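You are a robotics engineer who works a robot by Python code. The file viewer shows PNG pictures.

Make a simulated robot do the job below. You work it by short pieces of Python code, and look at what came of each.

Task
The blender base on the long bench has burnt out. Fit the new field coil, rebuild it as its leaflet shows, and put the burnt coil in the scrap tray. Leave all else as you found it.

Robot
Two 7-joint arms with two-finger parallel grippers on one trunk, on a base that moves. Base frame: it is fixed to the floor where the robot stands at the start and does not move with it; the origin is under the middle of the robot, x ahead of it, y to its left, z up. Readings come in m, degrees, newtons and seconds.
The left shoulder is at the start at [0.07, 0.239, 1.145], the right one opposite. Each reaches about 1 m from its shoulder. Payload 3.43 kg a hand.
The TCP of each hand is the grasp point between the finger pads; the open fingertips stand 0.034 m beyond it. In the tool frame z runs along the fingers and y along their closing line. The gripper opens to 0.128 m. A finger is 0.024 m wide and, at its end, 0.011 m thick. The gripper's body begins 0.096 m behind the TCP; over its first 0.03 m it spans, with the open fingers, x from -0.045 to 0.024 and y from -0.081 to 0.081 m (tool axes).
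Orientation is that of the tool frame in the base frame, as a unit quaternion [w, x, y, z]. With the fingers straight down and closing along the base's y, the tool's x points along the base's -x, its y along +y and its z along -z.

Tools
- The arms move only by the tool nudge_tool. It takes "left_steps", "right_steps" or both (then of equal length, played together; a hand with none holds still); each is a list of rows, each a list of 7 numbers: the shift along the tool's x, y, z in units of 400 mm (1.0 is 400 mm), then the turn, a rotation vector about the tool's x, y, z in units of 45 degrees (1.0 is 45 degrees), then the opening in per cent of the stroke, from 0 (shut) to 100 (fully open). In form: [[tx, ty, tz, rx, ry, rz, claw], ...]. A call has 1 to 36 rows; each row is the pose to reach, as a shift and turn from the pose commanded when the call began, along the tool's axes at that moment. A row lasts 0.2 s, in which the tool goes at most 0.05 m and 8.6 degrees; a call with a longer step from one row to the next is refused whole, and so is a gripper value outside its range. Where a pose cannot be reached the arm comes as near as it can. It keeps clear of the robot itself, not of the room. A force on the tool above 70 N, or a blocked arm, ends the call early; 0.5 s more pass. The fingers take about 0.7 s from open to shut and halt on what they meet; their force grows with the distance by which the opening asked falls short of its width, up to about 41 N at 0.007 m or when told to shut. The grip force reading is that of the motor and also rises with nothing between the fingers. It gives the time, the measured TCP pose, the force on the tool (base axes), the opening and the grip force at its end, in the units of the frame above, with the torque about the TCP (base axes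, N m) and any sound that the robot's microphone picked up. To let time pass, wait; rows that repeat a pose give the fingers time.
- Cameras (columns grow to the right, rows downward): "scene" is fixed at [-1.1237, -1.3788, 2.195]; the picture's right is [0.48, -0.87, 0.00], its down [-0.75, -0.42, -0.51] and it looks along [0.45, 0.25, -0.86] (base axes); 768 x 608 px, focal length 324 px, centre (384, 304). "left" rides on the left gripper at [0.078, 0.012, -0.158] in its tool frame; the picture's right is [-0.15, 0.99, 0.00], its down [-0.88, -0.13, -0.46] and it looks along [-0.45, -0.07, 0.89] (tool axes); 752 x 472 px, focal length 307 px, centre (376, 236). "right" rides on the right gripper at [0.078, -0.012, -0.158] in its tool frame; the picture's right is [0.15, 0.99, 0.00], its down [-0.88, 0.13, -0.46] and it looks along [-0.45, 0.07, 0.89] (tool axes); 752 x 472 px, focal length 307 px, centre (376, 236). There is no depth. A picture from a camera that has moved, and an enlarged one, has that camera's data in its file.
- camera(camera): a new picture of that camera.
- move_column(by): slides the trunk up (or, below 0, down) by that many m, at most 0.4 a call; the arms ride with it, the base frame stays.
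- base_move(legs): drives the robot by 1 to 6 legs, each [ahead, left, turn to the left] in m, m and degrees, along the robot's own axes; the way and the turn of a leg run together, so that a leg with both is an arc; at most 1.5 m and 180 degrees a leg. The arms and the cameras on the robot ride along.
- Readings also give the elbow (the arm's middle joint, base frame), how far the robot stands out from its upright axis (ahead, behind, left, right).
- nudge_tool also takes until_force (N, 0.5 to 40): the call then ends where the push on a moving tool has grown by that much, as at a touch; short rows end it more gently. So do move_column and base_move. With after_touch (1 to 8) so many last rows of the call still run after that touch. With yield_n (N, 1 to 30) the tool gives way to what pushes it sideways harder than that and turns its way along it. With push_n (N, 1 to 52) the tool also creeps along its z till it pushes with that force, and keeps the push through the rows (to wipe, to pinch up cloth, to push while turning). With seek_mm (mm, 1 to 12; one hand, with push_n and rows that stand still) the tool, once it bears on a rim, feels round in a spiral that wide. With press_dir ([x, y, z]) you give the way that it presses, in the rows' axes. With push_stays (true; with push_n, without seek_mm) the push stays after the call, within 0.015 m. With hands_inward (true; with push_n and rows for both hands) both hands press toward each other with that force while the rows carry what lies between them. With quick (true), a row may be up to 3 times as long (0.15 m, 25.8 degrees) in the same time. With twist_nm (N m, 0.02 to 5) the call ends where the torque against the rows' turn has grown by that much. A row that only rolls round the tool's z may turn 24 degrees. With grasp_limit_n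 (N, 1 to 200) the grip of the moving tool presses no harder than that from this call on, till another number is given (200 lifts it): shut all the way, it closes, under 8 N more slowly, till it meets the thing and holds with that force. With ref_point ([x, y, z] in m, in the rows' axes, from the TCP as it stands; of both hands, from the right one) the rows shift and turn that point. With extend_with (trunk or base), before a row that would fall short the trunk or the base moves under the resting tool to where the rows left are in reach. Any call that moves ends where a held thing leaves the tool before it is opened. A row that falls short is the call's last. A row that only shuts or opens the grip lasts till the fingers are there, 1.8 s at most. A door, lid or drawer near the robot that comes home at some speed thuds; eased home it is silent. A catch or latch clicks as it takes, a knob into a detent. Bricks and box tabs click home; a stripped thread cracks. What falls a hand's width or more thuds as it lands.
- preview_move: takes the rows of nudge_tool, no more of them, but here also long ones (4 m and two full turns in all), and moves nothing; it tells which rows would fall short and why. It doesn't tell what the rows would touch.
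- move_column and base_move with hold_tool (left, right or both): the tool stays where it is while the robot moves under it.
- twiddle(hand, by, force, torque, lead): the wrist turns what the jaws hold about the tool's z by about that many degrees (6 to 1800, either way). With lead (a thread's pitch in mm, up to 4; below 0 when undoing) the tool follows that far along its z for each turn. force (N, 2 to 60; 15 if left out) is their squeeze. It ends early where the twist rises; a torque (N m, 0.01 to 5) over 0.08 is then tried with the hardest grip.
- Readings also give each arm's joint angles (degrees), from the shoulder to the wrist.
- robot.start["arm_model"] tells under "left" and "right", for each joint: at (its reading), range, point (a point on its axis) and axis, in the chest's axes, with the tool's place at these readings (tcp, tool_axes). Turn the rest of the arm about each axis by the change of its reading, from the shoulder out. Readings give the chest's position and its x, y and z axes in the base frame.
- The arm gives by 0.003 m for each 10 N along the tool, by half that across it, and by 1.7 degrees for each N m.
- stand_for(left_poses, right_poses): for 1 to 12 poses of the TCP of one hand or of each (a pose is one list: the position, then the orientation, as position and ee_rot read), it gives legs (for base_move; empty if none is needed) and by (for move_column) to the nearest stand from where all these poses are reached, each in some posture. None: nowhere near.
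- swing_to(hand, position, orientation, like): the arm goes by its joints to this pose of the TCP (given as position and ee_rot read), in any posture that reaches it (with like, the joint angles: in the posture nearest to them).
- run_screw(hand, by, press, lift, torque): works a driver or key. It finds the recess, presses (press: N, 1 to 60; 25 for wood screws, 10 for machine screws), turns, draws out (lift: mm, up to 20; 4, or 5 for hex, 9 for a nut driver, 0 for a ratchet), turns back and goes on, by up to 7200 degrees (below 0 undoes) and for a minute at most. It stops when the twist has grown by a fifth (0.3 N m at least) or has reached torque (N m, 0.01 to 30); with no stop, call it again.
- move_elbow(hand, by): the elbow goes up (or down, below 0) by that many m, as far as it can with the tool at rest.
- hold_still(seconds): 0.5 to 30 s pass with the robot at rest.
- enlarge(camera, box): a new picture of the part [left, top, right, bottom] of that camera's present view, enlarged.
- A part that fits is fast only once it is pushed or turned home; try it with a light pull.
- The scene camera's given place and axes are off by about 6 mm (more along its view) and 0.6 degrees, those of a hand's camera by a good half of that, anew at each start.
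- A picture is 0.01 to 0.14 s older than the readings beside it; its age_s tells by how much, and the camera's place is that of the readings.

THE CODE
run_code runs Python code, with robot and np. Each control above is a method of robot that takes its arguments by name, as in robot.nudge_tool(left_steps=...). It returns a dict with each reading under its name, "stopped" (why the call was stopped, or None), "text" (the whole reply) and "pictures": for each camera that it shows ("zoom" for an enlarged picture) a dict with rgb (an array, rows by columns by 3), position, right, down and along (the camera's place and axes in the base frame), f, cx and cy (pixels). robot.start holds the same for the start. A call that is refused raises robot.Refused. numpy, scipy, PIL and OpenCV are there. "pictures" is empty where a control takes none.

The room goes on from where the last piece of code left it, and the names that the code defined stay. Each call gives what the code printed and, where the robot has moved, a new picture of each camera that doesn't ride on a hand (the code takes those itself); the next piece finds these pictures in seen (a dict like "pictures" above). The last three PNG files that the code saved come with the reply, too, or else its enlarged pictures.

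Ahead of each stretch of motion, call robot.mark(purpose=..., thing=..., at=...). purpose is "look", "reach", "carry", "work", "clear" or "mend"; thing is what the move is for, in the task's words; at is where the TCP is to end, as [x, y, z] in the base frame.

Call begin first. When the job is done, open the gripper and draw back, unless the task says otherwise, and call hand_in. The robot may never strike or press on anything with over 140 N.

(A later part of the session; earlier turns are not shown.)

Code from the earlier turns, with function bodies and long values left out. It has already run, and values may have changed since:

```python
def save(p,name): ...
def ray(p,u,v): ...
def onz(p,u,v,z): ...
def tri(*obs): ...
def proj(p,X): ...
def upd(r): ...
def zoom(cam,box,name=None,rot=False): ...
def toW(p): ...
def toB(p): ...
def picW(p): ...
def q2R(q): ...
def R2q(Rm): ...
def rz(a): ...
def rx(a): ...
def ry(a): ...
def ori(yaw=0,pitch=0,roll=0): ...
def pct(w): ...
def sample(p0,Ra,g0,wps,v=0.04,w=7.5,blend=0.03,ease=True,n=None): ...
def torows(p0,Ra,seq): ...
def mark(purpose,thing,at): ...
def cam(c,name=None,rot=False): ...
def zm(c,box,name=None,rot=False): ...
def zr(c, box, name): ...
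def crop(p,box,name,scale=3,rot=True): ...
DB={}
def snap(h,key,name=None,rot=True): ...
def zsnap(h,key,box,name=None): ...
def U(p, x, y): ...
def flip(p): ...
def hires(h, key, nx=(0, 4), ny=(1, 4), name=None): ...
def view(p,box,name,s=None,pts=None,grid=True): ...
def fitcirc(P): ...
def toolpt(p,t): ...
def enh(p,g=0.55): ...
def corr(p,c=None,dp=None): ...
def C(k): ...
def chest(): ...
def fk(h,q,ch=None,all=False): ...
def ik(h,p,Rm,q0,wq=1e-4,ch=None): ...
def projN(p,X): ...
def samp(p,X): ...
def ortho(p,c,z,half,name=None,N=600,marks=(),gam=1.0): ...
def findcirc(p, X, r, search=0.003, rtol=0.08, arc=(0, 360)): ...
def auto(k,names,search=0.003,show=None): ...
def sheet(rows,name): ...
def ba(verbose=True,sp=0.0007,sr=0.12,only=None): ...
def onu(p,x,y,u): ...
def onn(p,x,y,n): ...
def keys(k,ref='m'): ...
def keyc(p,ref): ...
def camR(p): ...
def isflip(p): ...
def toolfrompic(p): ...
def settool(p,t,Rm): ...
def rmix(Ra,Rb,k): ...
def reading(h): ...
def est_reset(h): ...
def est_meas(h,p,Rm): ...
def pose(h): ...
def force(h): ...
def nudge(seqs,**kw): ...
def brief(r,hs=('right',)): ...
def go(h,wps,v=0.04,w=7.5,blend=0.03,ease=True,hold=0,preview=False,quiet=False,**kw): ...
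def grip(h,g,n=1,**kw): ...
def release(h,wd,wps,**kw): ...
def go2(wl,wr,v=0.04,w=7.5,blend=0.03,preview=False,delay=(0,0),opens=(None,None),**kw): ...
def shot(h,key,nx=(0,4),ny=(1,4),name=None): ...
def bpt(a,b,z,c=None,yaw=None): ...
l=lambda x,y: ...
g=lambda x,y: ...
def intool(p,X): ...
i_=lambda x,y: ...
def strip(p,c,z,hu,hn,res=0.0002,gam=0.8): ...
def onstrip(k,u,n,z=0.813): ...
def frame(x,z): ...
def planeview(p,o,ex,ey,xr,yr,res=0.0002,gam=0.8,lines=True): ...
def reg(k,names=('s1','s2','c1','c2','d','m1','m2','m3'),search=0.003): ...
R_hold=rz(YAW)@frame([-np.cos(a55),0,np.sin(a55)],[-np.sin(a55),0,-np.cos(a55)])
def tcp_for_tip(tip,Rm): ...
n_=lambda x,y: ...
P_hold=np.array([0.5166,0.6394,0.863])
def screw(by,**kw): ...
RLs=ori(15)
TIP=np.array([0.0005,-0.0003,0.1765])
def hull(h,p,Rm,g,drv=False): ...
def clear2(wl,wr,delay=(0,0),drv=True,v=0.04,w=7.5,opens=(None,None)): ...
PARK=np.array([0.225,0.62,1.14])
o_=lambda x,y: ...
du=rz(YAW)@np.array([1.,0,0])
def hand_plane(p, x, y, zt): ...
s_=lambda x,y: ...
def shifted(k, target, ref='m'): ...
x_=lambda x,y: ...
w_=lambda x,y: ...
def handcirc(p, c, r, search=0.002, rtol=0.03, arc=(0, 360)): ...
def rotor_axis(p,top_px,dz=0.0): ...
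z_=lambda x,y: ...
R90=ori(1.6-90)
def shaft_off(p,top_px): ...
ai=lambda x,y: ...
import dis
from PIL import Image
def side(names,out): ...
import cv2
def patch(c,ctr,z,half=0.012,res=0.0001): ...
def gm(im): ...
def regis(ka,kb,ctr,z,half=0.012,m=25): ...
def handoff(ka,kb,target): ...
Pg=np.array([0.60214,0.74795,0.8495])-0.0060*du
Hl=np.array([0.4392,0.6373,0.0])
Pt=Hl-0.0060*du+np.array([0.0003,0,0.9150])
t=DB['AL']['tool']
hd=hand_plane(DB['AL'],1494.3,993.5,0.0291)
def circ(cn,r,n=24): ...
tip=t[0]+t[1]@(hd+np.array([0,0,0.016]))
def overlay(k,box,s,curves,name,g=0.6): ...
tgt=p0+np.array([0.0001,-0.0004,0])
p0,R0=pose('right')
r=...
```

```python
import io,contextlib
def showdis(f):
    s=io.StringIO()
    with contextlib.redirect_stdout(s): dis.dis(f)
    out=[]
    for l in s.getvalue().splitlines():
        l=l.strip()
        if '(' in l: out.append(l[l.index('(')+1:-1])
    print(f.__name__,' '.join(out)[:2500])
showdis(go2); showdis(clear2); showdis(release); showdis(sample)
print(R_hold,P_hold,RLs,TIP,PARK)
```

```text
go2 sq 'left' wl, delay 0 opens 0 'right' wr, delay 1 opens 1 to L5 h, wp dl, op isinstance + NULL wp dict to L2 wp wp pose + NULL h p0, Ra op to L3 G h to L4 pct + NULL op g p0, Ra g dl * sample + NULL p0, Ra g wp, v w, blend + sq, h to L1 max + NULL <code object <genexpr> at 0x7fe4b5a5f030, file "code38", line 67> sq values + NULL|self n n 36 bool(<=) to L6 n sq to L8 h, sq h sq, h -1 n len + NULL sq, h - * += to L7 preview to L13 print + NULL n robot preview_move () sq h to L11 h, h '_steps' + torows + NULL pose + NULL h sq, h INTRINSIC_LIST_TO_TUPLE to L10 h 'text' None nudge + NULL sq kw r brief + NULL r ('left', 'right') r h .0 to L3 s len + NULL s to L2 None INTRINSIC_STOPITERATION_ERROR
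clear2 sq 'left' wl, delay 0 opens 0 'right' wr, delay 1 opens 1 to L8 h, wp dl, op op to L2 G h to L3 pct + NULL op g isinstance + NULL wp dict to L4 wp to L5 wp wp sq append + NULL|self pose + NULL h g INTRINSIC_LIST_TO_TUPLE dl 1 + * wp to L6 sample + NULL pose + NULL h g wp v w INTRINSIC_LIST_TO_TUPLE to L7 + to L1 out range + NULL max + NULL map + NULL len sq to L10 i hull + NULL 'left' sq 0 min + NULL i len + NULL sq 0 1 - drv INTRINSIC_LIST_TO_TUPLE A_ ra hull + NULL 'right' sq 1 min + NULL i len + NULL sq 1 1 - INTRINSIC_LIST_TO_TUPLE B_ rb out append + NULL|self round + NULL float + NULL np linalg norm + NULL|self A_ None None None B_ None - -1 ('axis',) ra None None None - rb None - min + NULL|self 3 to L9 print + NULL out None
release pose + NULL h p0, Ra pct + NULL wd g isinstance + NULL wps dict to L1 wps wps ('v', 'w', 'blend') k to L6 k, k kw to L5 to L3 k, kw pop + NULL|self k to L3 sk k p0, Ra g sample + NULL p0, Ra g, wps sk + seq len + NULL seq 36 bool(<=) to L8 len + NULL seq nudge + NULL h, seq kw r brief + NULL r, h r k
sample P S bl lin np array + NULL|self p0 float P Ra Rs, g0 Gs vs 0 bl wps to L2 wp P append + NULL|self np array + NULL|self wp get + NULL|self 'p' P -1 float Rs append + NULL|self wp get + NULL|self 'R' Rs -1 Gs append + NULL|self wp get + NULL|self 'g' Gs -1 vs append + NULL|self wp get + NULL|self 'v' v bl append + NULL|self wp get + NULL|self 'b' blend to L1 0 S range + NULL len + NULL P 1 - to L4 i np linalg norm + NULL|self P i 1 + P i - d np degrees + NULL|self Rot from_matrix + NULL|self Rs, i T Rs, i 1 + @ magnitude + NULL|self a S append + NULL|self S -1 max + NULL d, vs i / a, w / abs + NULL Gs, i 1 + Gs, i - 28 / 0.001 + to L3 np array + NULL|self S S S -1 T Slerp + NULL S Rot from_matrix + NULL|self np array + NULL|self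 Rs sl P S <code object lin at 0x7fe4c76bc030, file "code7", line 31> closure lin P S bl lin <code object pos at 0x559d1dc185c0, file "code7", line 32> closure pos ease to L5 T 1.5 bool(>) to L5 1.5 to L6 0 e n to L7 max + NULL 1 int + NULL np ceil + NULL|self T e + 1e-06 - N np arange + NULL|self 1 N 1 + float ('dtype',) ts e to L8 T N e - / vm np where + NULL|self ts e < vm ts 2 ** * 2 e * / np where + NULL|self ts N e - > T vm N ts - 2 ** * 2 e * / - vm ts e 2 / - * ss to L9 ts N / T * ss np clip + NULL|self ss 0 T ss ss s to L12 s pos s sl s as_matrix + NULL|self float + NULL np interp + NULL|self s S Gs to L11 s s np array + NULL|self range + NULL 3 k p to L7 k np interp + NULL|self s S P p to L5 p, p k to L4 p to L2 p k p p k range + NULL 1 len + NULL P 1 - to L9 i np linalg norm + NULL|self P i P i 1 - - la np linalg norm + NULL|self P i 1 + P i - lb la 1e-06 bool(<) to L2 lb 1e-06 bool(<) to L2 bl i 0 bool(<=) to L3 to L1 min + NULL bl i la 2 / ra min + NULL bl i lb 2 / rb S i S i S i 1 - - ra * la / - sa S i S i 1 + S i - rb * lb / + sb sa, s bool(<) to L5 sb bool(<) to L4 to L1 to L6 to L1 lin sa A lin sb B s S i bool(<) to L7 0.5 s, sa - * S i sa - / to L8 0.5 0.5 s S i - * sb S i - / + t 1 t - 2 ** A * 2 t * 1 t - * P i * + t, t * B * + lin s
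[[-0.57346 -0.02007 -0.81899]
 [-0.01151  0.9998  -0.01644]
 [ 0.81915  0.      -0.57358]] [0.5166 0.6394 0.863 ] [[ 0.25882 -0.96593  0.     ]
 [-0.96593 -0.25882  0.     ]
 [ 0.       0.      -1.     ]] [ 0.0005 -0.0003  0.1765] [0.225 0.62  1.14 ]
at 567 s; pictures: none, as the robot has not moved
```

```python
from scipy.spatial.transform import Rotation as Rot, Slerp
def rmix(A,B,t): return Slerp([0,1],Rot.from_matrix([A,B]))([t]).as_matrix()[0]
p0,R0=pose('right'); P_sl_in=(p0.copy(),R0.copy())
zt=R_hold[:,2]
Ph=P_hold+np.array([0,0,0])
wr=[dict(p=p0+np.array([-0.0005,0,0.02]),v=0.012),dict(p=np.array([0.432,0.637,0.985]),v=0.035),
    dict(p=np.array([0.535,0.640,0.985]),R=rmix(R90,R_hold,0.55),g=pct(0.05)),
    dict(p=Ph-0.075*zt+np.array([0,0,0.005]),R=R_hold,g=pct(0.070)),dict(p=Ph-0.035*zt,R=R_hold,g=pct(0.070),v=0.025)]
tipL=np.array([0.4395,0.6374,0.8724])
wl=[dict(p=tcp_for_tip(np.array([0.385,0.633,0.962]),RLs),R=RLs),dict(p=tcp_for_tip(tipL+np.array([-0.003,0,0.045]),RLs),R=RLs,v=0.03),dict(p=tcp_for_tip(tipL+np.array([0,0,0.012]),RLs),R=RLs,v=0.02)]
clear2(wl,wr,delay=(11,0),opens=(None,0.018))
go2(wl,wr,delay=(11,0),opens=(None,0.018),preview=True,blend=0.025)
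```

```text
[0.061, 0.059, 0.055, 0.049, 0.049, 0.057, 0.083, 0.122, 0.164, 0.207, 0.249, 0.29, 0.306, 0.273, 0.228, 0.191, 0.158, 0.133, 0.109, 0.092, 0.086, 0.084]
21 every row is in reach
at 567 s; pictures: scene
```

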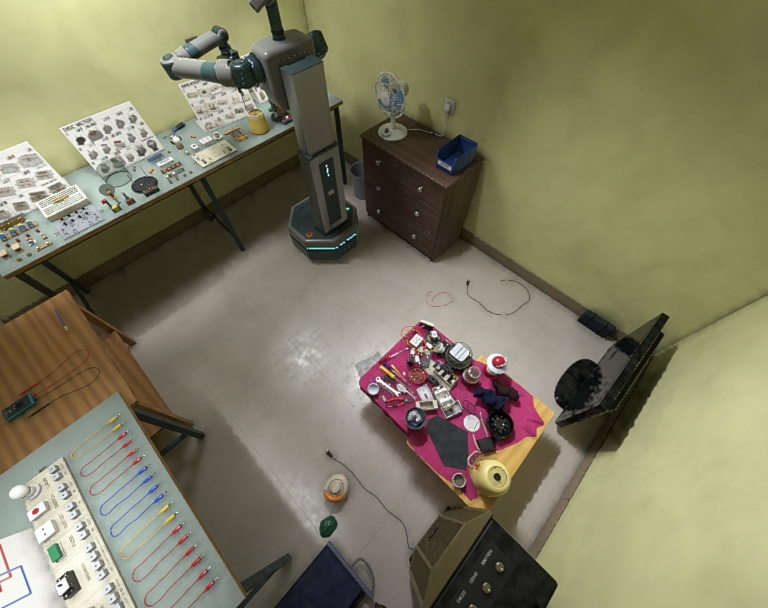

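```python
mark('reach','field coil (to steady it) and left bracket screw',Ph)
r=go2(wl,wr,delay=(11,0),opens=(None,0.018),blend=0.025)
shot('right','AM'); shot('left','LAM')
view(enh(DB['AM'],0.7),[1150,850,1850,1550],'r.png')
c=corr(DB['LAM']); x,y=proj(c,tipL); print(x,y)
view(enh(DB['LAM'],0.7),[int(x)-100,int(y)-120,int(x)+100,int(y)+80],'l.png',s=4)
view(enh(DB['N'],0.7),[1150,850,1850,1550],'n.png')
print(pose('right'),pose('left'))
```

```text
left p [0.43921 0.63822 1.0619 ] rd [0.1 0.3 0.6] z [ 0. -0. -1.] yaw 14.9 F [-0.2 -0.1 -1. ] T [0. 0. 0.] w 0.0289 gf 40.6 
   q [81.2, 3.6, -87.1, 95.8, 81.2, -93.1, 106.4] elb [0.1  0.61 1.29]
right p [0.54546 0.64024 0.88309] rd [0.1 0.1 0. ] z [-0.81815 -0.01442 -0.57482] yaw -89.0 F [ 0.2 -0.   0.3] T [-0.02  0.    0.  ] w 0.0698 gf 0.0 
   q [29.4, 50.7, -51.4, 92.0, -69.2, 57.6, -81.3] elb [0.89 0.35 1.11]
   t 572.0 {'stopped': None}
r.png origin (1150, 850) scale 1.1428571428571428
1502.5830067402885 1253.8737155927872
l.png origin (1402, 1133) scale 4
n.png origin (1150, 850) scale 1.1428571428571428
(array([0.54547, 0.63998, 0.88264]), array([[-0.57423, -0.01752, -0.81851],
       [-0.01022,  0.99985, -0.01424],
       [ 0.81863,  0.00019, -0.57432]])) (array([0.43905, 0.63852, 1.06217]), array([[ 0.25702, -0.96641, -0.0004 ],
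       [-0.96641, -0.25702,  0.00039],
       [-0.00048,  0.00028, -1.     ]]))
at 572 s; pictures: scene, r.png, l.png, n.png
```

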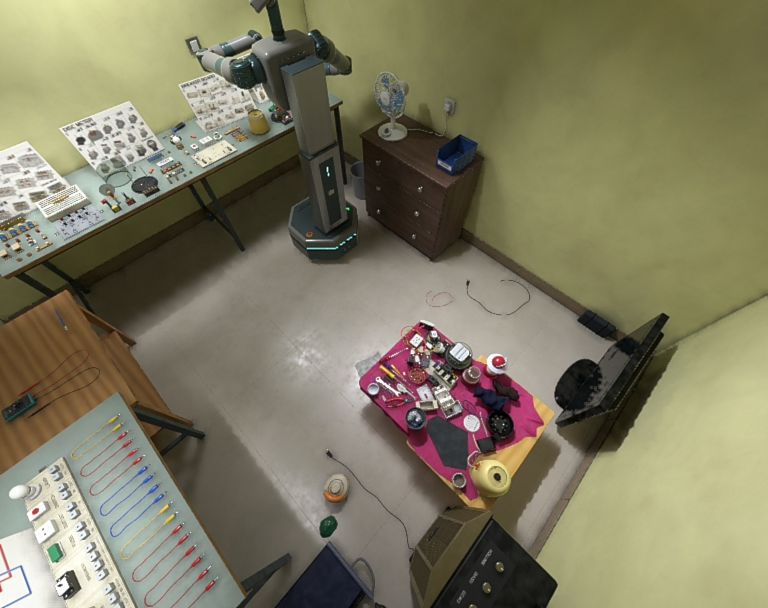

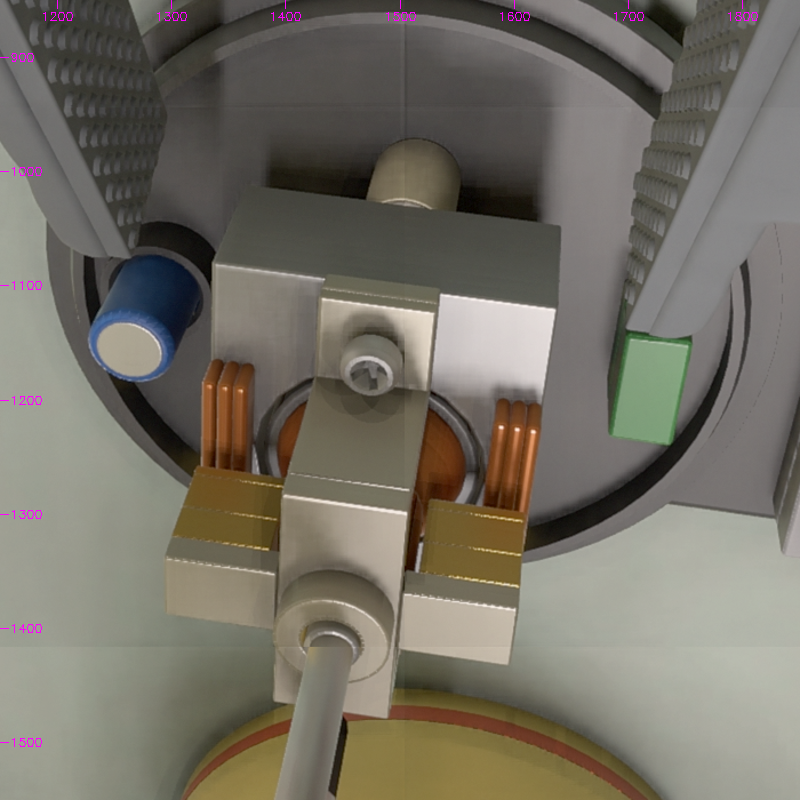

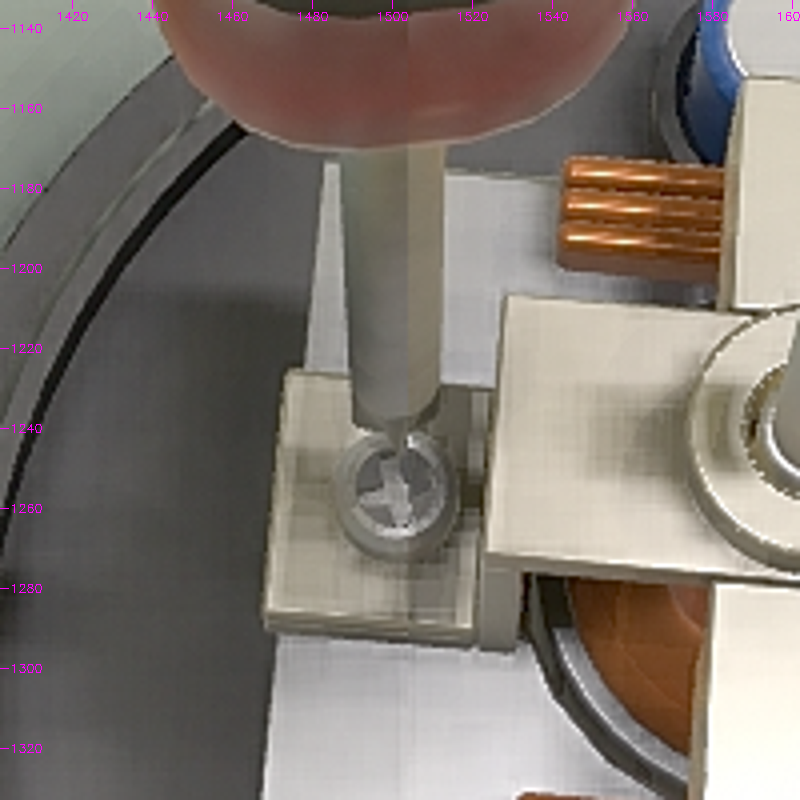

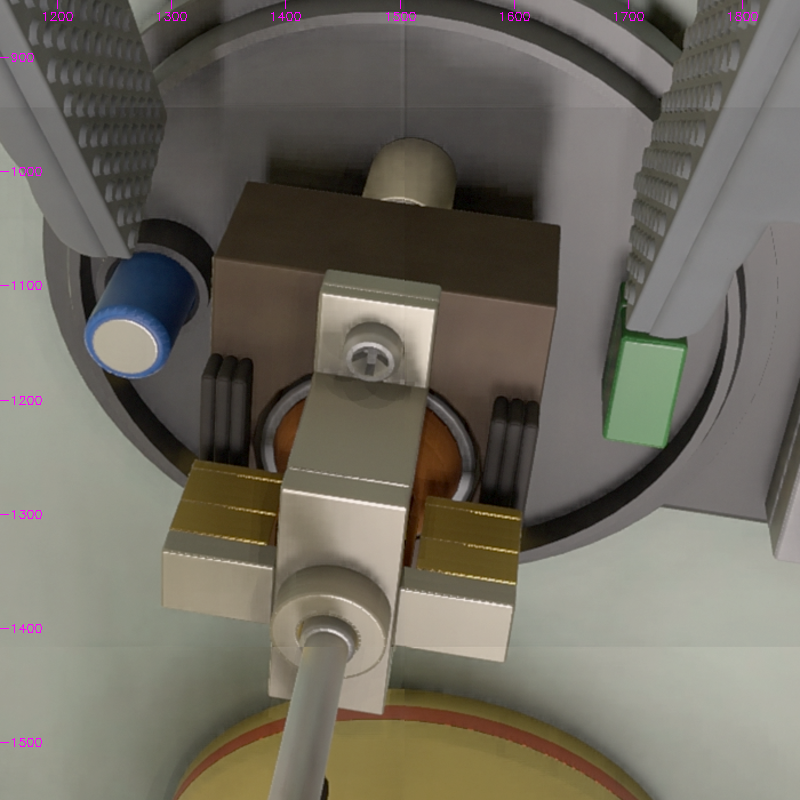

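```python
c=corr(DB['LAM']); t=DB['LAM']['tool']
hl=onz(c,1501.5,1254.5,0.8724); print('head',hl,'tip px',proj(c,t[0]+t[1]@TIP), t[0]+t[1]@TIP)
c=corr(DB['AM']); 
a=onz(c,1338,1081,0.859);b=onz(c,1637,1119,0.859); print(a,b,(a+b)/2, np.degrees(np.arctan2((a-b)[0],(a-b)[1])))
print('right screw',onz(c,1474,1177,0.8724))
pr,Rr=pose('right')
mid=(a+b)/2
Ph=P_hold.copy(); 
# keep the finger's middle on the coil's middle line
print('coil line n at grip', (mid+du*(0.5166-mid[0]))[1])
```

```text
head [0.43921 0.63719 0.8724 ] tip px [1502.37747 1239.6479 ] [0.4394  0.63819 0.88567]
[0.5018  0.66568 0.859  ] [0.50356 0.61267 0.859  ] [0.50268 0.63917 0.859  ] -1.8914786019434013
right screw [0.4962  0.63881 0.8724 ]
coil line n at grip 0.6395606792401705
at 572 s; pictures: none, as the robot has not moved
```

```python
mark('reach','field coil (to steady it) and left bracket screw',Ph)
wl=[dict(p=tcp_for_tip(np.array([0.4392,0.6372,0.8778]),RLs),R=RLs,v=0.004)]
wr=[dict(p=np.array([0.5166,0.6395,0.863]),R=R_hold,g=pct(0.066),v=0.015)]
r=go2(wl,wr)
r=grip('right',0)
shot('right','AM1'); shot('left','LAM1')
view(enh(DB['AM1'],0.7),[1250,900,1750,1400],'r.png')
c=corr(DB['LAM1']); x,y=proj(c,hl); print(x,y)
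view(enh(DB['LAM1'],0.7),[int(x)-60,int(y)-70,int(x)+60,int(y)+50],'l.png',s=6)
t=DB['LAM1']['tool'];print(t[0]+t[1]@TIP)
```

```text
left p [0.4386  0.63719 1.05453] rd [-0.4 -1.   0.6] z [-0.  0. -1.] yaw 15.0 F [-1.2 -0.3 -0.7] T [-0.01 -0.01  0.01] w 0.0289 gf 40.6 
   q [80.5, 3.6, -87.6, 95.9, 80.5, -92.7, 106.5] elb [0.1  0.61 1.28]
right p [0.51665 0.63927 0.8632 ] rd [ 0.1 -0.5  0.4] z [-0.81942 -0.01632 -0.57296] yaw -88.9 F [-0.3 -0.7 -0.4] T [-0.02 -0.02 -0.02] w 0.0666 gf 0.1 
   q [29.3, 47.4, -52.9, 90.9, -71.8, 55.7, -80.3] elb [0.87 0.36 1.09]
   t 573.3 {'stopped': None}
right p [0.51664 0.6392  0.86323] rd [-0.  -0.2  0.1] z [-0.81965 -0.01625 -0.57263] yaw -88.9 F [-0.2 -0.3 -0.5] T [ 0.03 -0.03  0.03] w 0.0539 gf 40.8 
   q [29.3, 47.3, -52.9, 90.8, -71.8, 55.7, -80.4] elb [0.87 0.35 1.09]
   t 574.4 {'stopped': None, 'left_mean force': [0.05, 0.08, -0.79], 'right_mean force': [-0.06, -0.38, 0.47]}
r.png origin (1250, 900) scale 1.6
1503.912776649619 1242.8250644532764
l.png origin (1443, 1172) scale 6
[0.43887 0.63659 0.87829]
at 574 s; pictures: scene, r.png, l.png
```

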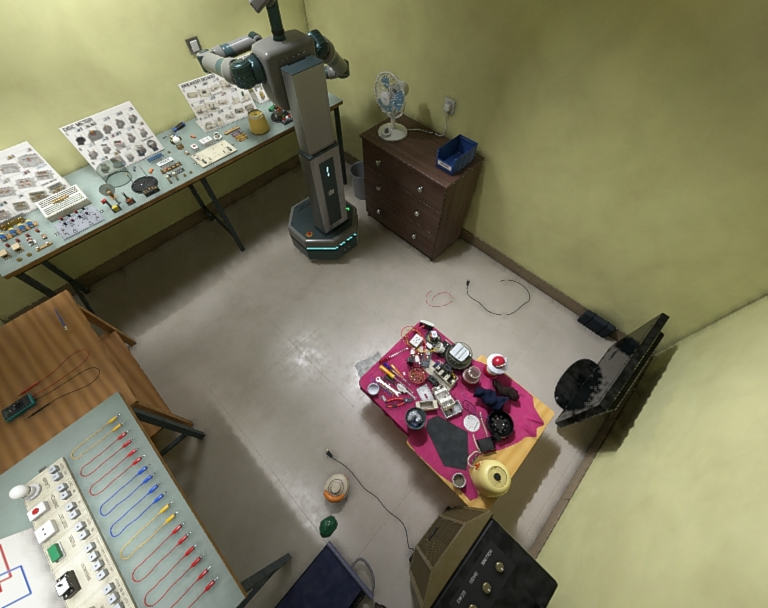

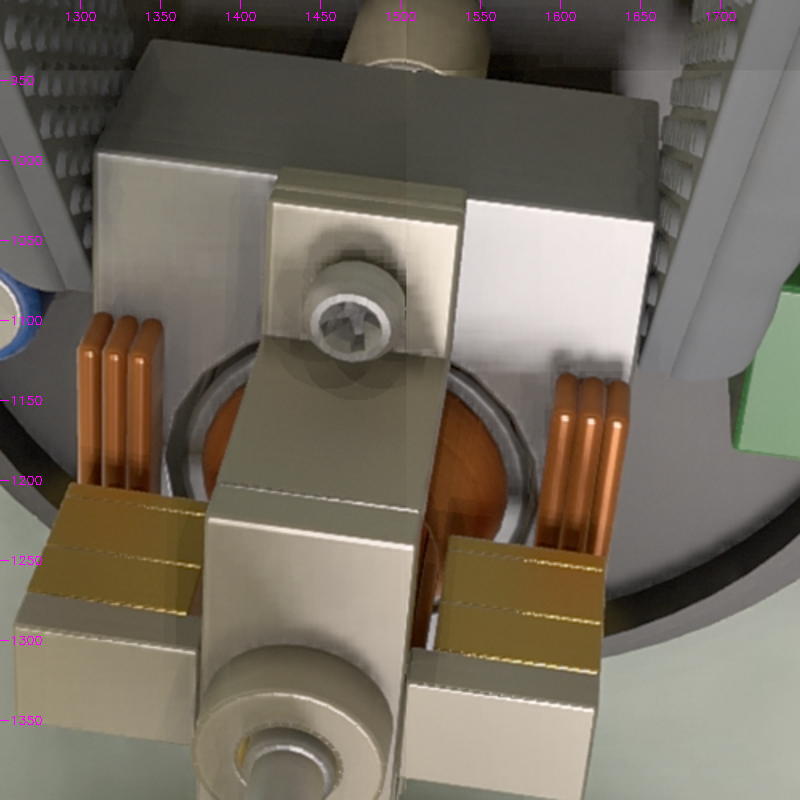

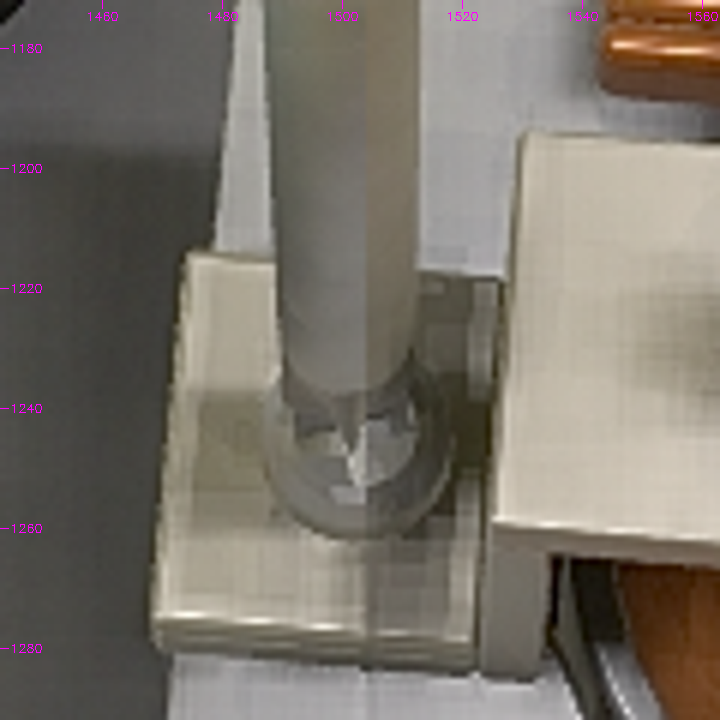

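```python
mark('work','left bracket screw',pose('left')[0]-np.array([0,0,0.009]))
r=screw(2400,press=10,lift=4)
print(r['text'][-900:] if r else None)
shot('left','LAM2')
c=corr(DB['LAM2']); x,y=proj(c,hl); print(x,y)
view(enh(DB['LAM2'],0.7),[int(x)-60,int(y)-70,int(x)+60,int(y)+50],'l.png',s=6)
```

```text
left p [0.43846 0.63481 1.0497 ] rd [0. 0. 0.] z [-0.00172 -0.00102 -1.     ] yaw 135.6 F [ 0.1  0.  -1.9] T [-0.   -0.02 -0.01] w 0.0289 gf 41.3 
   q [84.2, 3.7, -92.9, 95.8, 83.8, -87.3, -132.2] elb [0.1  0.61 1.3 ]
right p [0.51675 0.63922 0.86328] rd [ 0.1 -0.2  0.2] z [-0.81979 -0.01604 -0.57245] yaw -88.9 F [-1.  -1.1  0. ] T [ 0.01 -0.05  0.03] w 0.0539 gf 41.2 
   q [29.3, 47.3, -53.0, 90.7, -71.8, 55.7, -80.4] elb [0.87 0.36 1.09]
   t 630.3 {'stopped': None, 'turned': 511.0}
took 55.89999999999998 tip [0.4383  0.63519 0.8732 ]
clock: 630.3
left_position: [0.5956, 0.4904, 1.0497]
left_ee_rot: [0.0, 0.967, 0.256, -0.001]
left_ft_force: [0.1, 0.0, -1.9]
left_wrist_torque: [-0.01, -0.02, -0.01]
left_gripper_width: 0.0289
left_grasp_force: 41.3
left_joint angles: [84.2, 3.7, -92.9, 95.8, 83.8, -87.3, -132.2]
left_elbow: [0.2645, 0.564, 1.3047]
right_position: [0.6721, 0.473, 0.8635]
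right_ee_rot: [-0.459, 0.116, 0.879, 0.059]
right_ft_force: [-1.3, -0.8, 0.0]
right_wrist_torque: [0.0, -0.05, 0.03]
right_gripper_width: 0.0539
right_grasp_force: 41.2
right_joint angles: [29.3, 47.3, -53.0, 90.7, -71.8, 55.7, -80.4]
right_elbow: [0.932, 0.1058, 1.0919]
trunk travel left (down, up): [-0.83, 0.11]
robot x, y, heading: [0.355, 0.0201, 74.1]
stands out: [0.59, 0.299, 0.308, 0.625]
chest position: [0.358, 0.0225, 1.352]
chest axes: [[0.2709, 0.9626, -0.0039], [-0.9626, 0.2709, 0.0016], [0.0026, 0.0033, 1.0]]
turned: 511.0
1501.6300444254082 1247.7047518355896
l.png origin (1441, 1177) scale 6
at 630 s; pictures: scene, l.png
```

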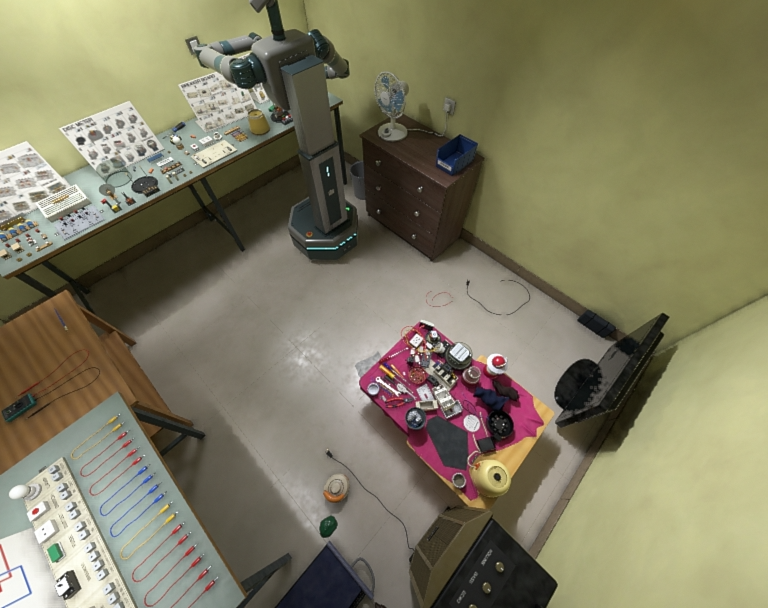

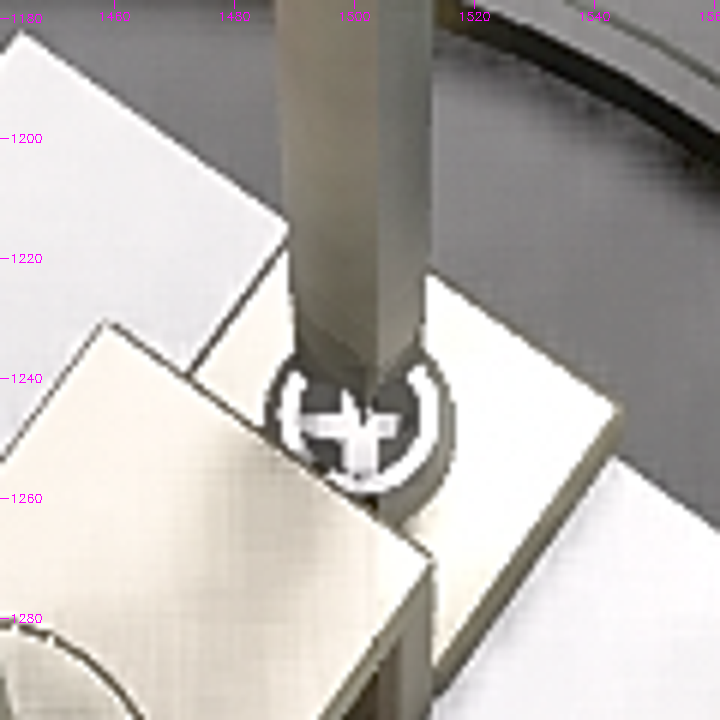

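```python
r=screw(2400,press=10,lift=4)
print({k:v for k,v in r.items() if k not in ('text','pictures') and not k.startswith(('left','right','chest','trunk','stands','robot'))})
shot('left','LAM3')
c=corr(DB['LAM3']); x,y=proj(c,hl); print(x,y)
view(enh(DB['LAM3'],0.7),[int(x)-60,int(y)-70,int(x)+60,int(y)+50],'l.png',s=6)
```

```text
left p [0.43779 0.6368  1.0469 ] rd [0. 0. 0.] z [-0.0022  -0.00687 -0.99997] yaw 151.2 F [-0.4 -0.6 -0.5] T [-0.02  0.02  0.04] w 0.0289 gf 40.3 
   q [82.0, 3.5, -90.9, 95.2, 82.1, -89.4, -117.1] elb [0.1  0.61 1.29]
right p [0.51675 0.63922 0.86328] rd [ 0.  -0.5  0.2] z [-0.81979 -0.01604 -0.57245] yaw -88.9 F [ 0.1 -2.7  0.4] T [ 0.07 -0.22  0.15] w 0.0539 gf 40.9 
   q [29.5, 47.3, -53.1, 90.9, -72.3, 55.8, -80.3] elb [0.87 0.36 1.1 ]
   t 676.3 {'stopped': None, 'turned': 905.0}
took 46.0 tip [0.43738 0.63617 0.8704 ]
{'stopped': None, 'clock': 676.3, 'turned': 905.0}
1499.9386813849158 1244.2784614406733
l.png origin (1439, 1174) scale 6
at 676 s; pictures: scene, l.png
```

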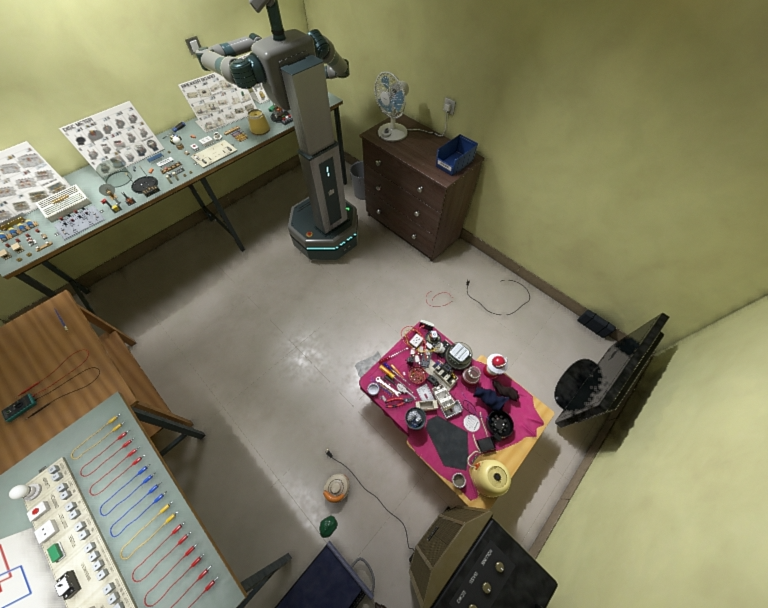

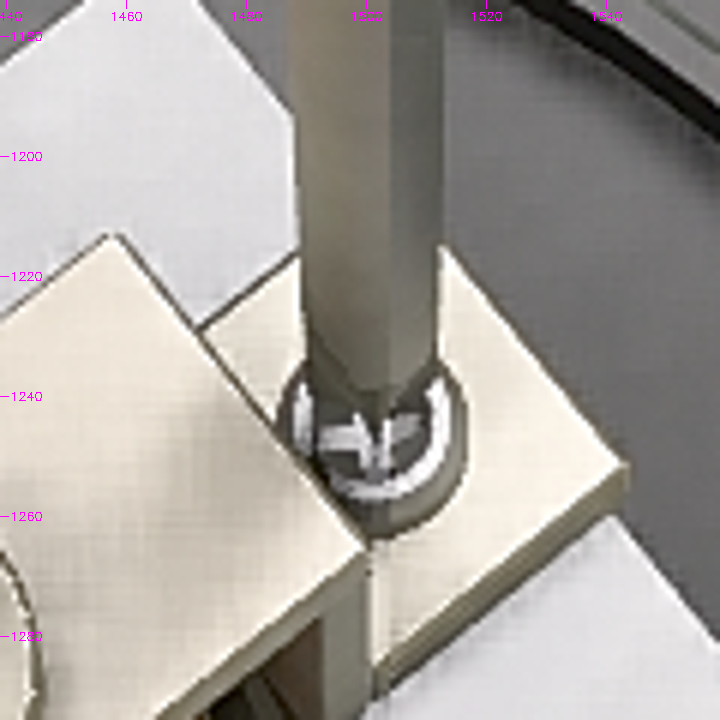

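```python
r=screw(720,press=10,lift=4)
print({k:v for k,v in r.items() if k not in ('text','pictures') and not k.startswith(('left','right','chest','trunk','stands','robot'))})
shot('left','LAM4')
c=corr(DB['LAM4']); x,y=proj(c,hl); print(x,y)
view(enh(DB['LAM4'],0.7),[int(x)-60,int(y)-70,int(x)+60,int(y)+50],'l.png',s=6)
```

```text
left p [0.43919 0.63772 1.0418 ] rd [0. 0. 0.] z [ 0.0097  -0.00316 -0.99995] yaw -119.4 F [ 0.  -0.4 -0.2] T [-0.03  0.03  0.05] w 0.0289 gf 40.9 
   q [78.2, 3.9, -86.9, 95.5, 78.5, -92.7, -28.7] elb [0.1  0.61 1.27]
right p [0.51675 0.63922 0.86328] rd [ 0.1 -0.6  0.1] z [-0.81979 -0.01604 -0.57245] yaw -88.9 F [-0.2 -2.9  0.3] T [ 0.09 -0.23  0.08] w 0.0539 gf 41.2 
   q [29.3, 47.3, -53.1, 90.8, -72.3, 55.6, -80.4] elb [0.87 0.36 1.09]
   t 685.3 {'stopped': 'the twist has grown', 'turned': 84.0}
took 9.0 tip [0.44032 0.63715 0.8653 ]
{'stopped': 'the twist has grown', 'clock': 685.3, 'turned': 84.0}
1499.1431277197748 1236.364061644679
l.png origin (1439, 1166) scale 6
at 685 s; pictures: scene, l.png
```

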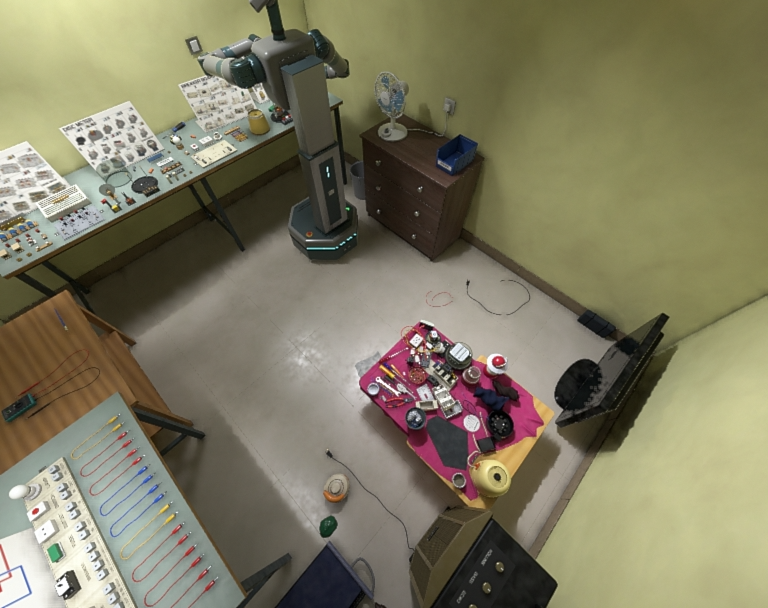

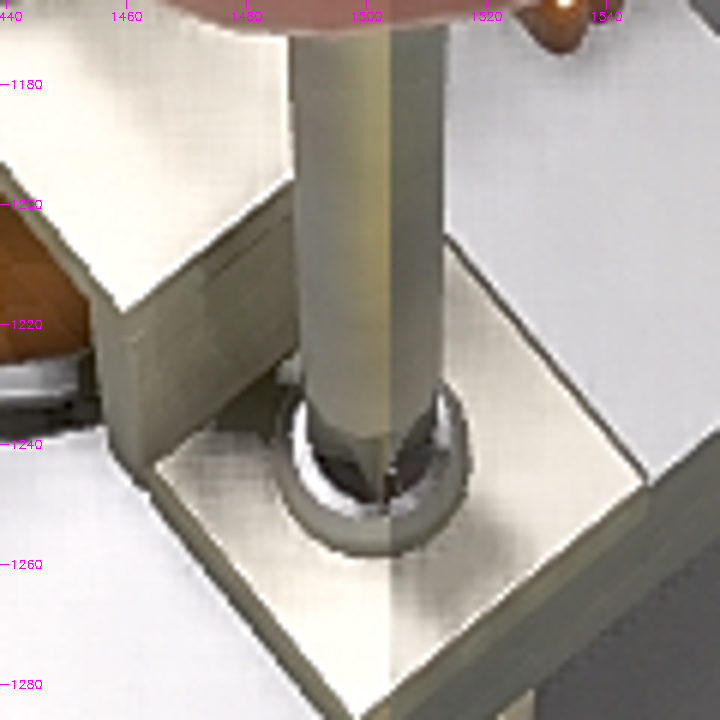

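```python
p0,R0=pose('left'); tip0=p0+R0@TIP
hr=np.array([0.4962,0.6388,0.8724])
def yawof(Rm): return np.degrees(np.arctan2(Rm[0,0],-Rm[1,0]))
y0=yawof(R0); print(y0)
Ra=ori(y0); Rb=ori(y0+35); Rc=ori(y0+70); Rd=ori(y0+104)
wl=[dict(p=p0+np.array([0,0,0.012]),v=0.008),
    dict(p=tcp_for_tip(np.array([0.4385,0.6373,0.958]),Rb),R=Rb,v=0.03),
    dict(p=tcp_for_tip(np.array([hr[0]+0.001,hr[1],0.958]),Rc),R=Rc,v=0.03),
    dict(p=tcp_for_tip(hr+np.array([0,0,0.016]),Rd),R=Rd,v=0.025),
    dict(p=tcp_for_tip(hr+np.array([0,0,0.006]),Rd),R=Rd,v=0.008)]
clear2(wl,[])
mark('reach','right bracket screw',wl[-1]['p'])
go('left',wl,blend=0.012,preview=True)
```

```text
-119.44209572133134
[0.049, 0.05, 0.053, 0.057, 0.059, 0.063, 0.066, 0.071, 0.076, 0.081, 0.086, 0.091, 0.094, 0.097, 0.098, 0.097, 0.091, 0.082, 0.073, 0.065, 0.056, 0.044, 0.034, 0.027, 0.018, 0.017]
25 every row is in reach
at 685 s; pictures: scene
```

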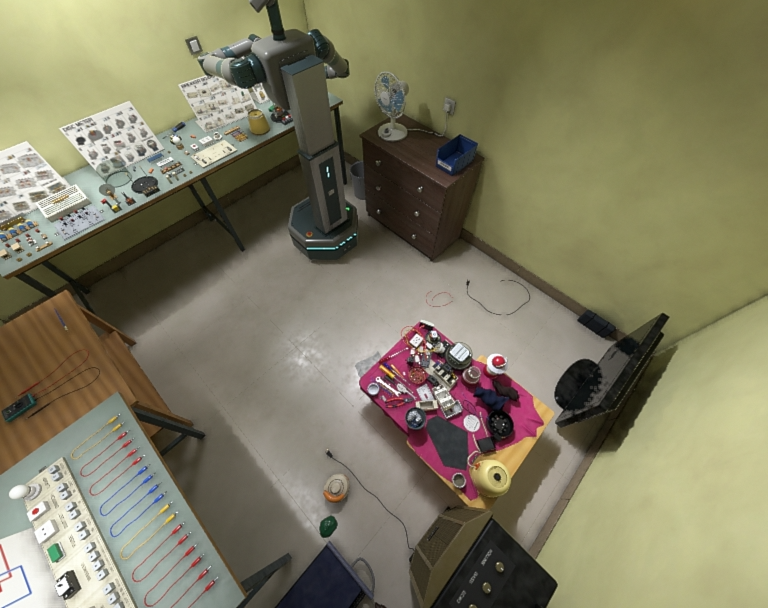

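```python
r=go('left',wl,blend=0.012)
shot('right','AM2'); shot('left','LAM5')
view(enh(DB['AM2'],0.7),[1350,980,1600,1230],'r.png',s=3)
c=corr(DB['LAM5']); x,y=proj(c,hr); print(x,y)
view(enh(DB['LAM5'],0.7),[int(x)-60,int(y)-70,int(x)+60,int(y)+50],'l.png',s=6)
t=DB['LAM5']['tool'];print(t[0]+t[1]@TIP)
c=corr(DB['AM2']); print(proj(c,hr),proj(c,t[0]+t[1]@TIP))
```

```text
left p [0.49575 0.64033 1.05476] rd [ 0.4  0.6 -0.2] z [ 0.00761 -0.00512 -0.99996] yaw -134.7 F [-0.3 -0.5 -0.9] T [-0.   -0.02  0.01] w 0.0289 gf 40.2 
   q [80.3, -3.8, -87.6, 86.7, 80.2, -91.9, -44.8] elb [0.15 0.6  1.29]
   t 690.8 {'stopped': None}
r.png origin (1350, 980) scale 3
1503.6206316951316 1243.6934001006753
l.png origin (1443, 1173) scale 6
[0.49619 0.63933 0.87855]
[1467.24694 1103.76738] [1457.00036 1128.66058]
at 691 s; pictures: scene, r.png, l.png
```

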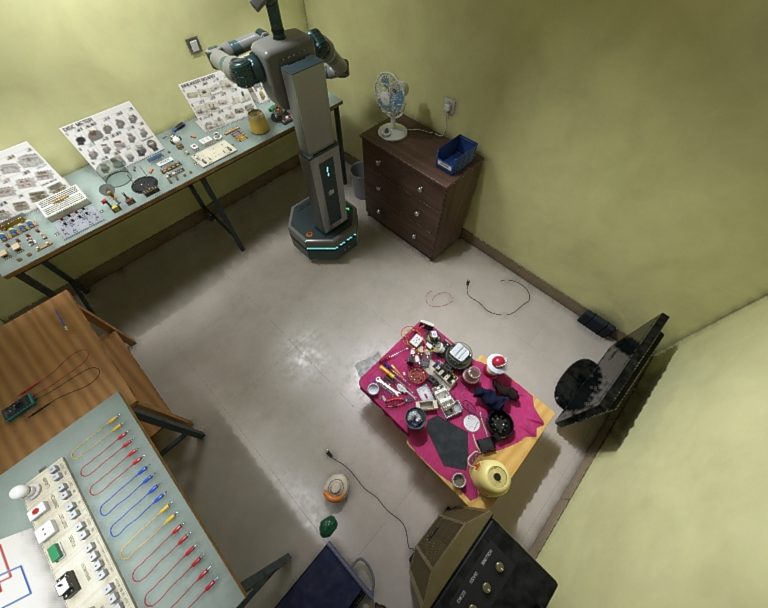

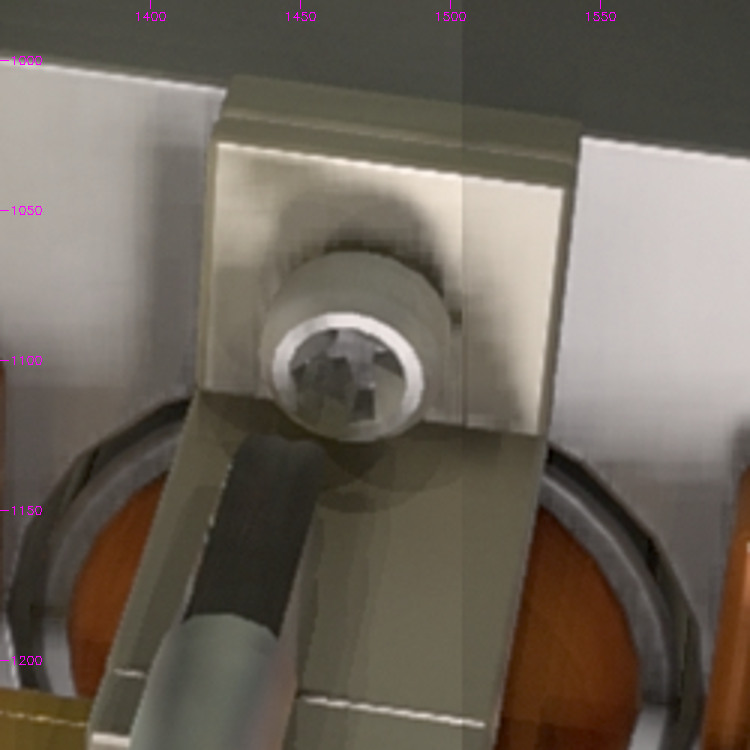

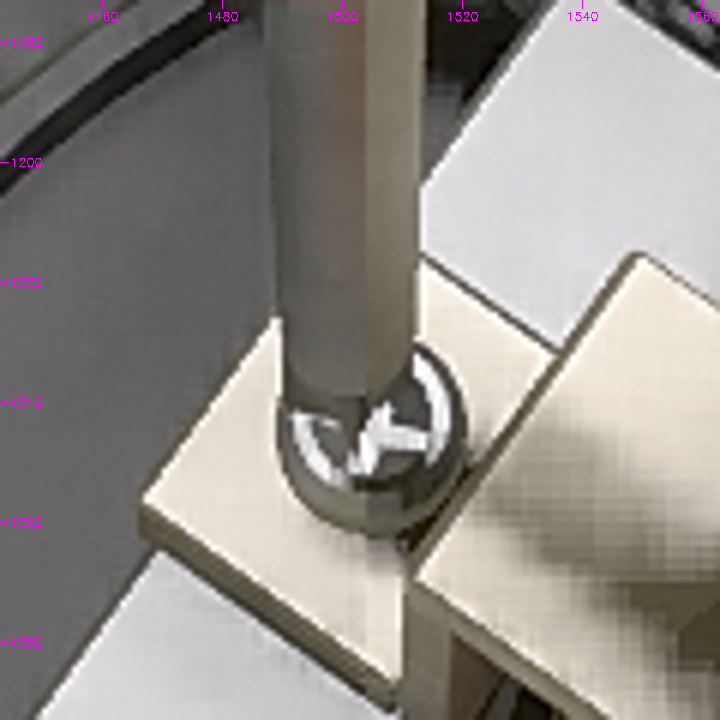

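```python
import types
mine=set("p0 R0 tgt r p c t s a b x y k n D X rows seq pts f hd hw Pg Hl Pt tip circ overlay patch gm side zt Ph wr wl tipL hl hr mid pr Rr y0 Ra Rb Rc Rd ta tb CAP REL c2 nm v sh rot s1 s2 m1 m2 rmix tip0 e z tipT tipa tipb c_ t_ kb regis handoff yawof showdis".split())
def gl(code):
    out=set()
    for i in dis.get_instructions(code):
        if i.opname=='LOAD_GLOBAL': out.add(i.argval)
    for k_ in code.co_consts:
        if isinstance(k_,types.CodeType): out|=gl(k_)
    return out
for nme,fn in list(globals().items()):
    if isinstance(fn,types.FunctionType) and fn.__globals__ is globals():
        u_=gl(fn.__code__)&mine
        if u_: print(nme,fn.__code__.co_filename,u_)
showdis(ori)
```

```text
ori code7 {'R0'}
est_meas code38 {'rmix'}
regis code130 {'patch', 'gm'}
handoff code132 {'CAP', 'REL', 'regis'}
ori rz + NULL yaw rx + NULL pitch @ ry + NULL roll @ R0 @
at 691 s; pictures: none, as the robot has not moved
```

```python
R0=rz(-15)@RLs
R0=np.round(R0,9); print(R0, ori(15)-RLs, ori(-88.4)-R90)
showdis(est_meas)
cl=corr(DB['LAM5']); cr=corr(DB['AM2'])
print('head L',onz(cl,1505,1243.5,0.8724),'head R',onz(cr,1466,1105.5,0.8724), tri((cl,1505,1243.5),(cr,1466,1105.5)))
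print('tip R', onz(cr,1444,1128,0.8785), tri((cl,1501,1239.6),(cr,1444,1128)))
print(pose('left'))
```

```text
[[-0. -1.  0.]
 [-1. -0.  0.]
 [ 0.  0. -1.]] [[0. 0. 0.]
 [0. 0. 0.]
 [0. 0. 0.]] [[0. 0. 0.]
 [0. 0. 0.]
 [0. 0. 0.]]
est_meas EST h e, e 'Pp' np linalg inv + NULL|self e 'Pp' np eye + NULL|self 3 SP 2 ** * + @ K, e 'p' K, p e 'p' - @ + e 'p' np eye + NULL|self 3 K - e 'Pp' @ e 'Pp' e 'Pr' e 'Pr' SR 2 ** + / k rmix + NULL e 'R' Rm, k e 'R' e 'Pr' 1 k - *= None
head L [0.49592 0.63853 0.8724 ] head R [0.49587 0.63895 0.8724 ] (array([0.49594, 0.63875, 0.87262]), [0.00019219366431827057, 0.0001921936643181896])
tip R [0.49591 0.64115 0.8785 ] (array([0.49652, 0.64041, 0.87967]), [0.0006670507989040067, 0.00066705079890409])
(array([0.49538, 0.6401 , 1.05505]), array([[-0.7101 ,  0.70406,  0.00776],
       [ 0.70404,  0.71014, -0.00514],
       [-0.00913,  0.00181, -0.99996]]))
at 691 s; pictures: none, as the robot has not moved
```

```python
pq,Rq=pose('left')
r=go('left',[dict(p=pq+np.array([-0.0002,-0.0015,-0.001]),v=0.003)])
mark('work','right bracket screw',pose('left')[0]-np.array([0,0,0.010]))
def scr(by,**kw):
    r=screw(by,press=10,lift=4,**kw)
    print({k:v for k,v in r.items() if k not in ('text','pictures') and not k.startswith(('left','right','chest','trunk','stands','robot'))})
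    return r
r=scr(2400)
shot('right','AM3')
view(enh(DB['AM3'],0.7),[1350,980,1600,1230],'r.png',s=3)
```

```text
left p [0.49514 0.63866 1.05409] rd [-0.1  0.2  0.1] z [ 0.00763 -0.00483 -0.99996] yaw -134.8 F [ 0.3  0.1 -0.2] T [ 0.01 -0.01 -0.01] w 0.0289 gf 41.3 
   q [80.2, -3.8, -87.7, 87.0, 80.2, -91.9, -44.6] elb [0.15 0.61 1.28]
   t 691.5 {'stopped': None}
left p [0.49426 0.64041 1.0497 ] rd [0. 0. 0.] z [ 0.00097 -0.01162 -0.99993] yaw 145.5 F [ 0.2  0.1 -1.1] T [ 0.01 -0.01 -0.03] w 0.0289 gf 40.6 
   q [82.8, -3.9, -91.8, 86.4, 83.4, -88.1, -124.2] elb [0.16 0.61 1.3 ]
right p [0.51679 0.63915 0.86325] rd [ 0.  -0.2 -0. ] z [-0.81867 -0.01594 -0.57405] yaw -88.9 F [ 0.6 -0.9 -0.3] T [ 0.05 -0.03  0.05] w 0.0539 gf 41.4 
   q [29.1, 47.0, -53.0, 90.2, -72.0, 55.6, -81.1] elb [0.87 0.35 1.09]
   t 745.3 {'stopped': None, 'turned': 753.0}
took 53.799999999999955 tip [0.49447 0.63894 0.87321]
{'stopped': None, 'clock': 745.3, 'turned': 753.0}
r.png origin (1350, 980) scale 3
at 745 s; pictures: scene, r.png
```

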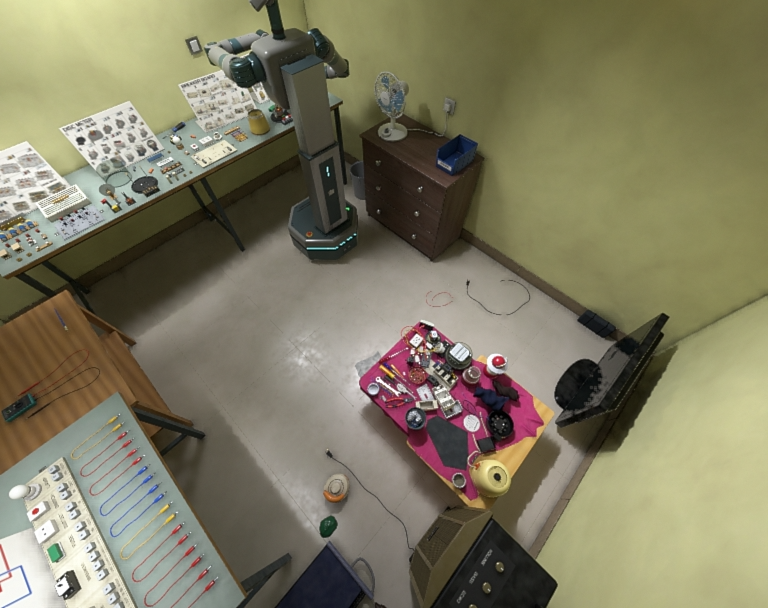

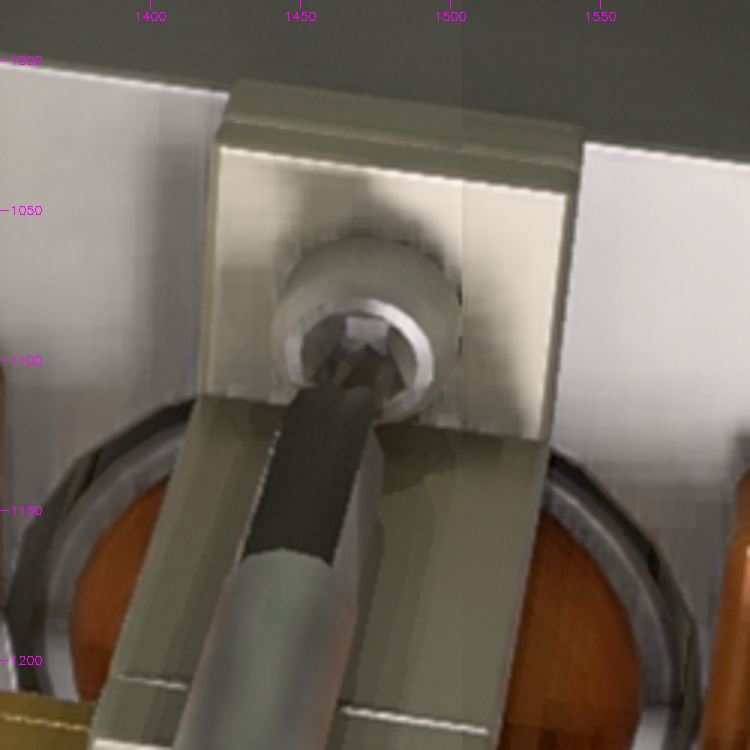

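```python
r=scr(1500)
shot('right','AM4')
view(enh(DB['AM4'],0.7),[1350,980,1600,1230],'a.png',s=3)
view(enh(DB['N5'],0.7),[1350,980,1600,1230],'b.png',s=3)
side(['a.png','b.png'],'cmp.png')
```

```text
left p [0.49564 0.64142 1.0462 ] rd [0. 0. 0.] z [ 0.01008 -0.01828 -0.99978] yaw 165.2 F [ 0.1 -0.1 -0.9] T [-0.04 -0.01  0.  ] w 0.0289 gf 41.3 
   q [80.5, -3.7, -89.4, 86.2, 81.3, -90.0, -105.1] elb [0.15 0.6  1.29]
right p [0.51683 0.63929 0.86314] rd [-0.1  0.1 -1.6] z [-0.81868 -0.0158  -0.57404] yaw -88.9 F [-1.3 -1.8 -2.8] T [ 0.02 -0.7   0.01] w 0.0541 gf 41.0 
   q [29.2, 47.0, -53.3, 90.4, -72.6, 55.4, -80.5] elb [0.87 0.36 1.09]
   t 796.2 {'stopped': None, 'turned': 906.0}
took 50.90000000000009 tip [0.49725 0.63876 0.86973]
{'stopped': None, 'clock': 796.2, 'turned': 906.0}
a.png origin (1350, 980) scale 3
b.png origin (1350, 980) scale 3
at 797 s; pictures: scene, a.png, b.png, cmp.png
```

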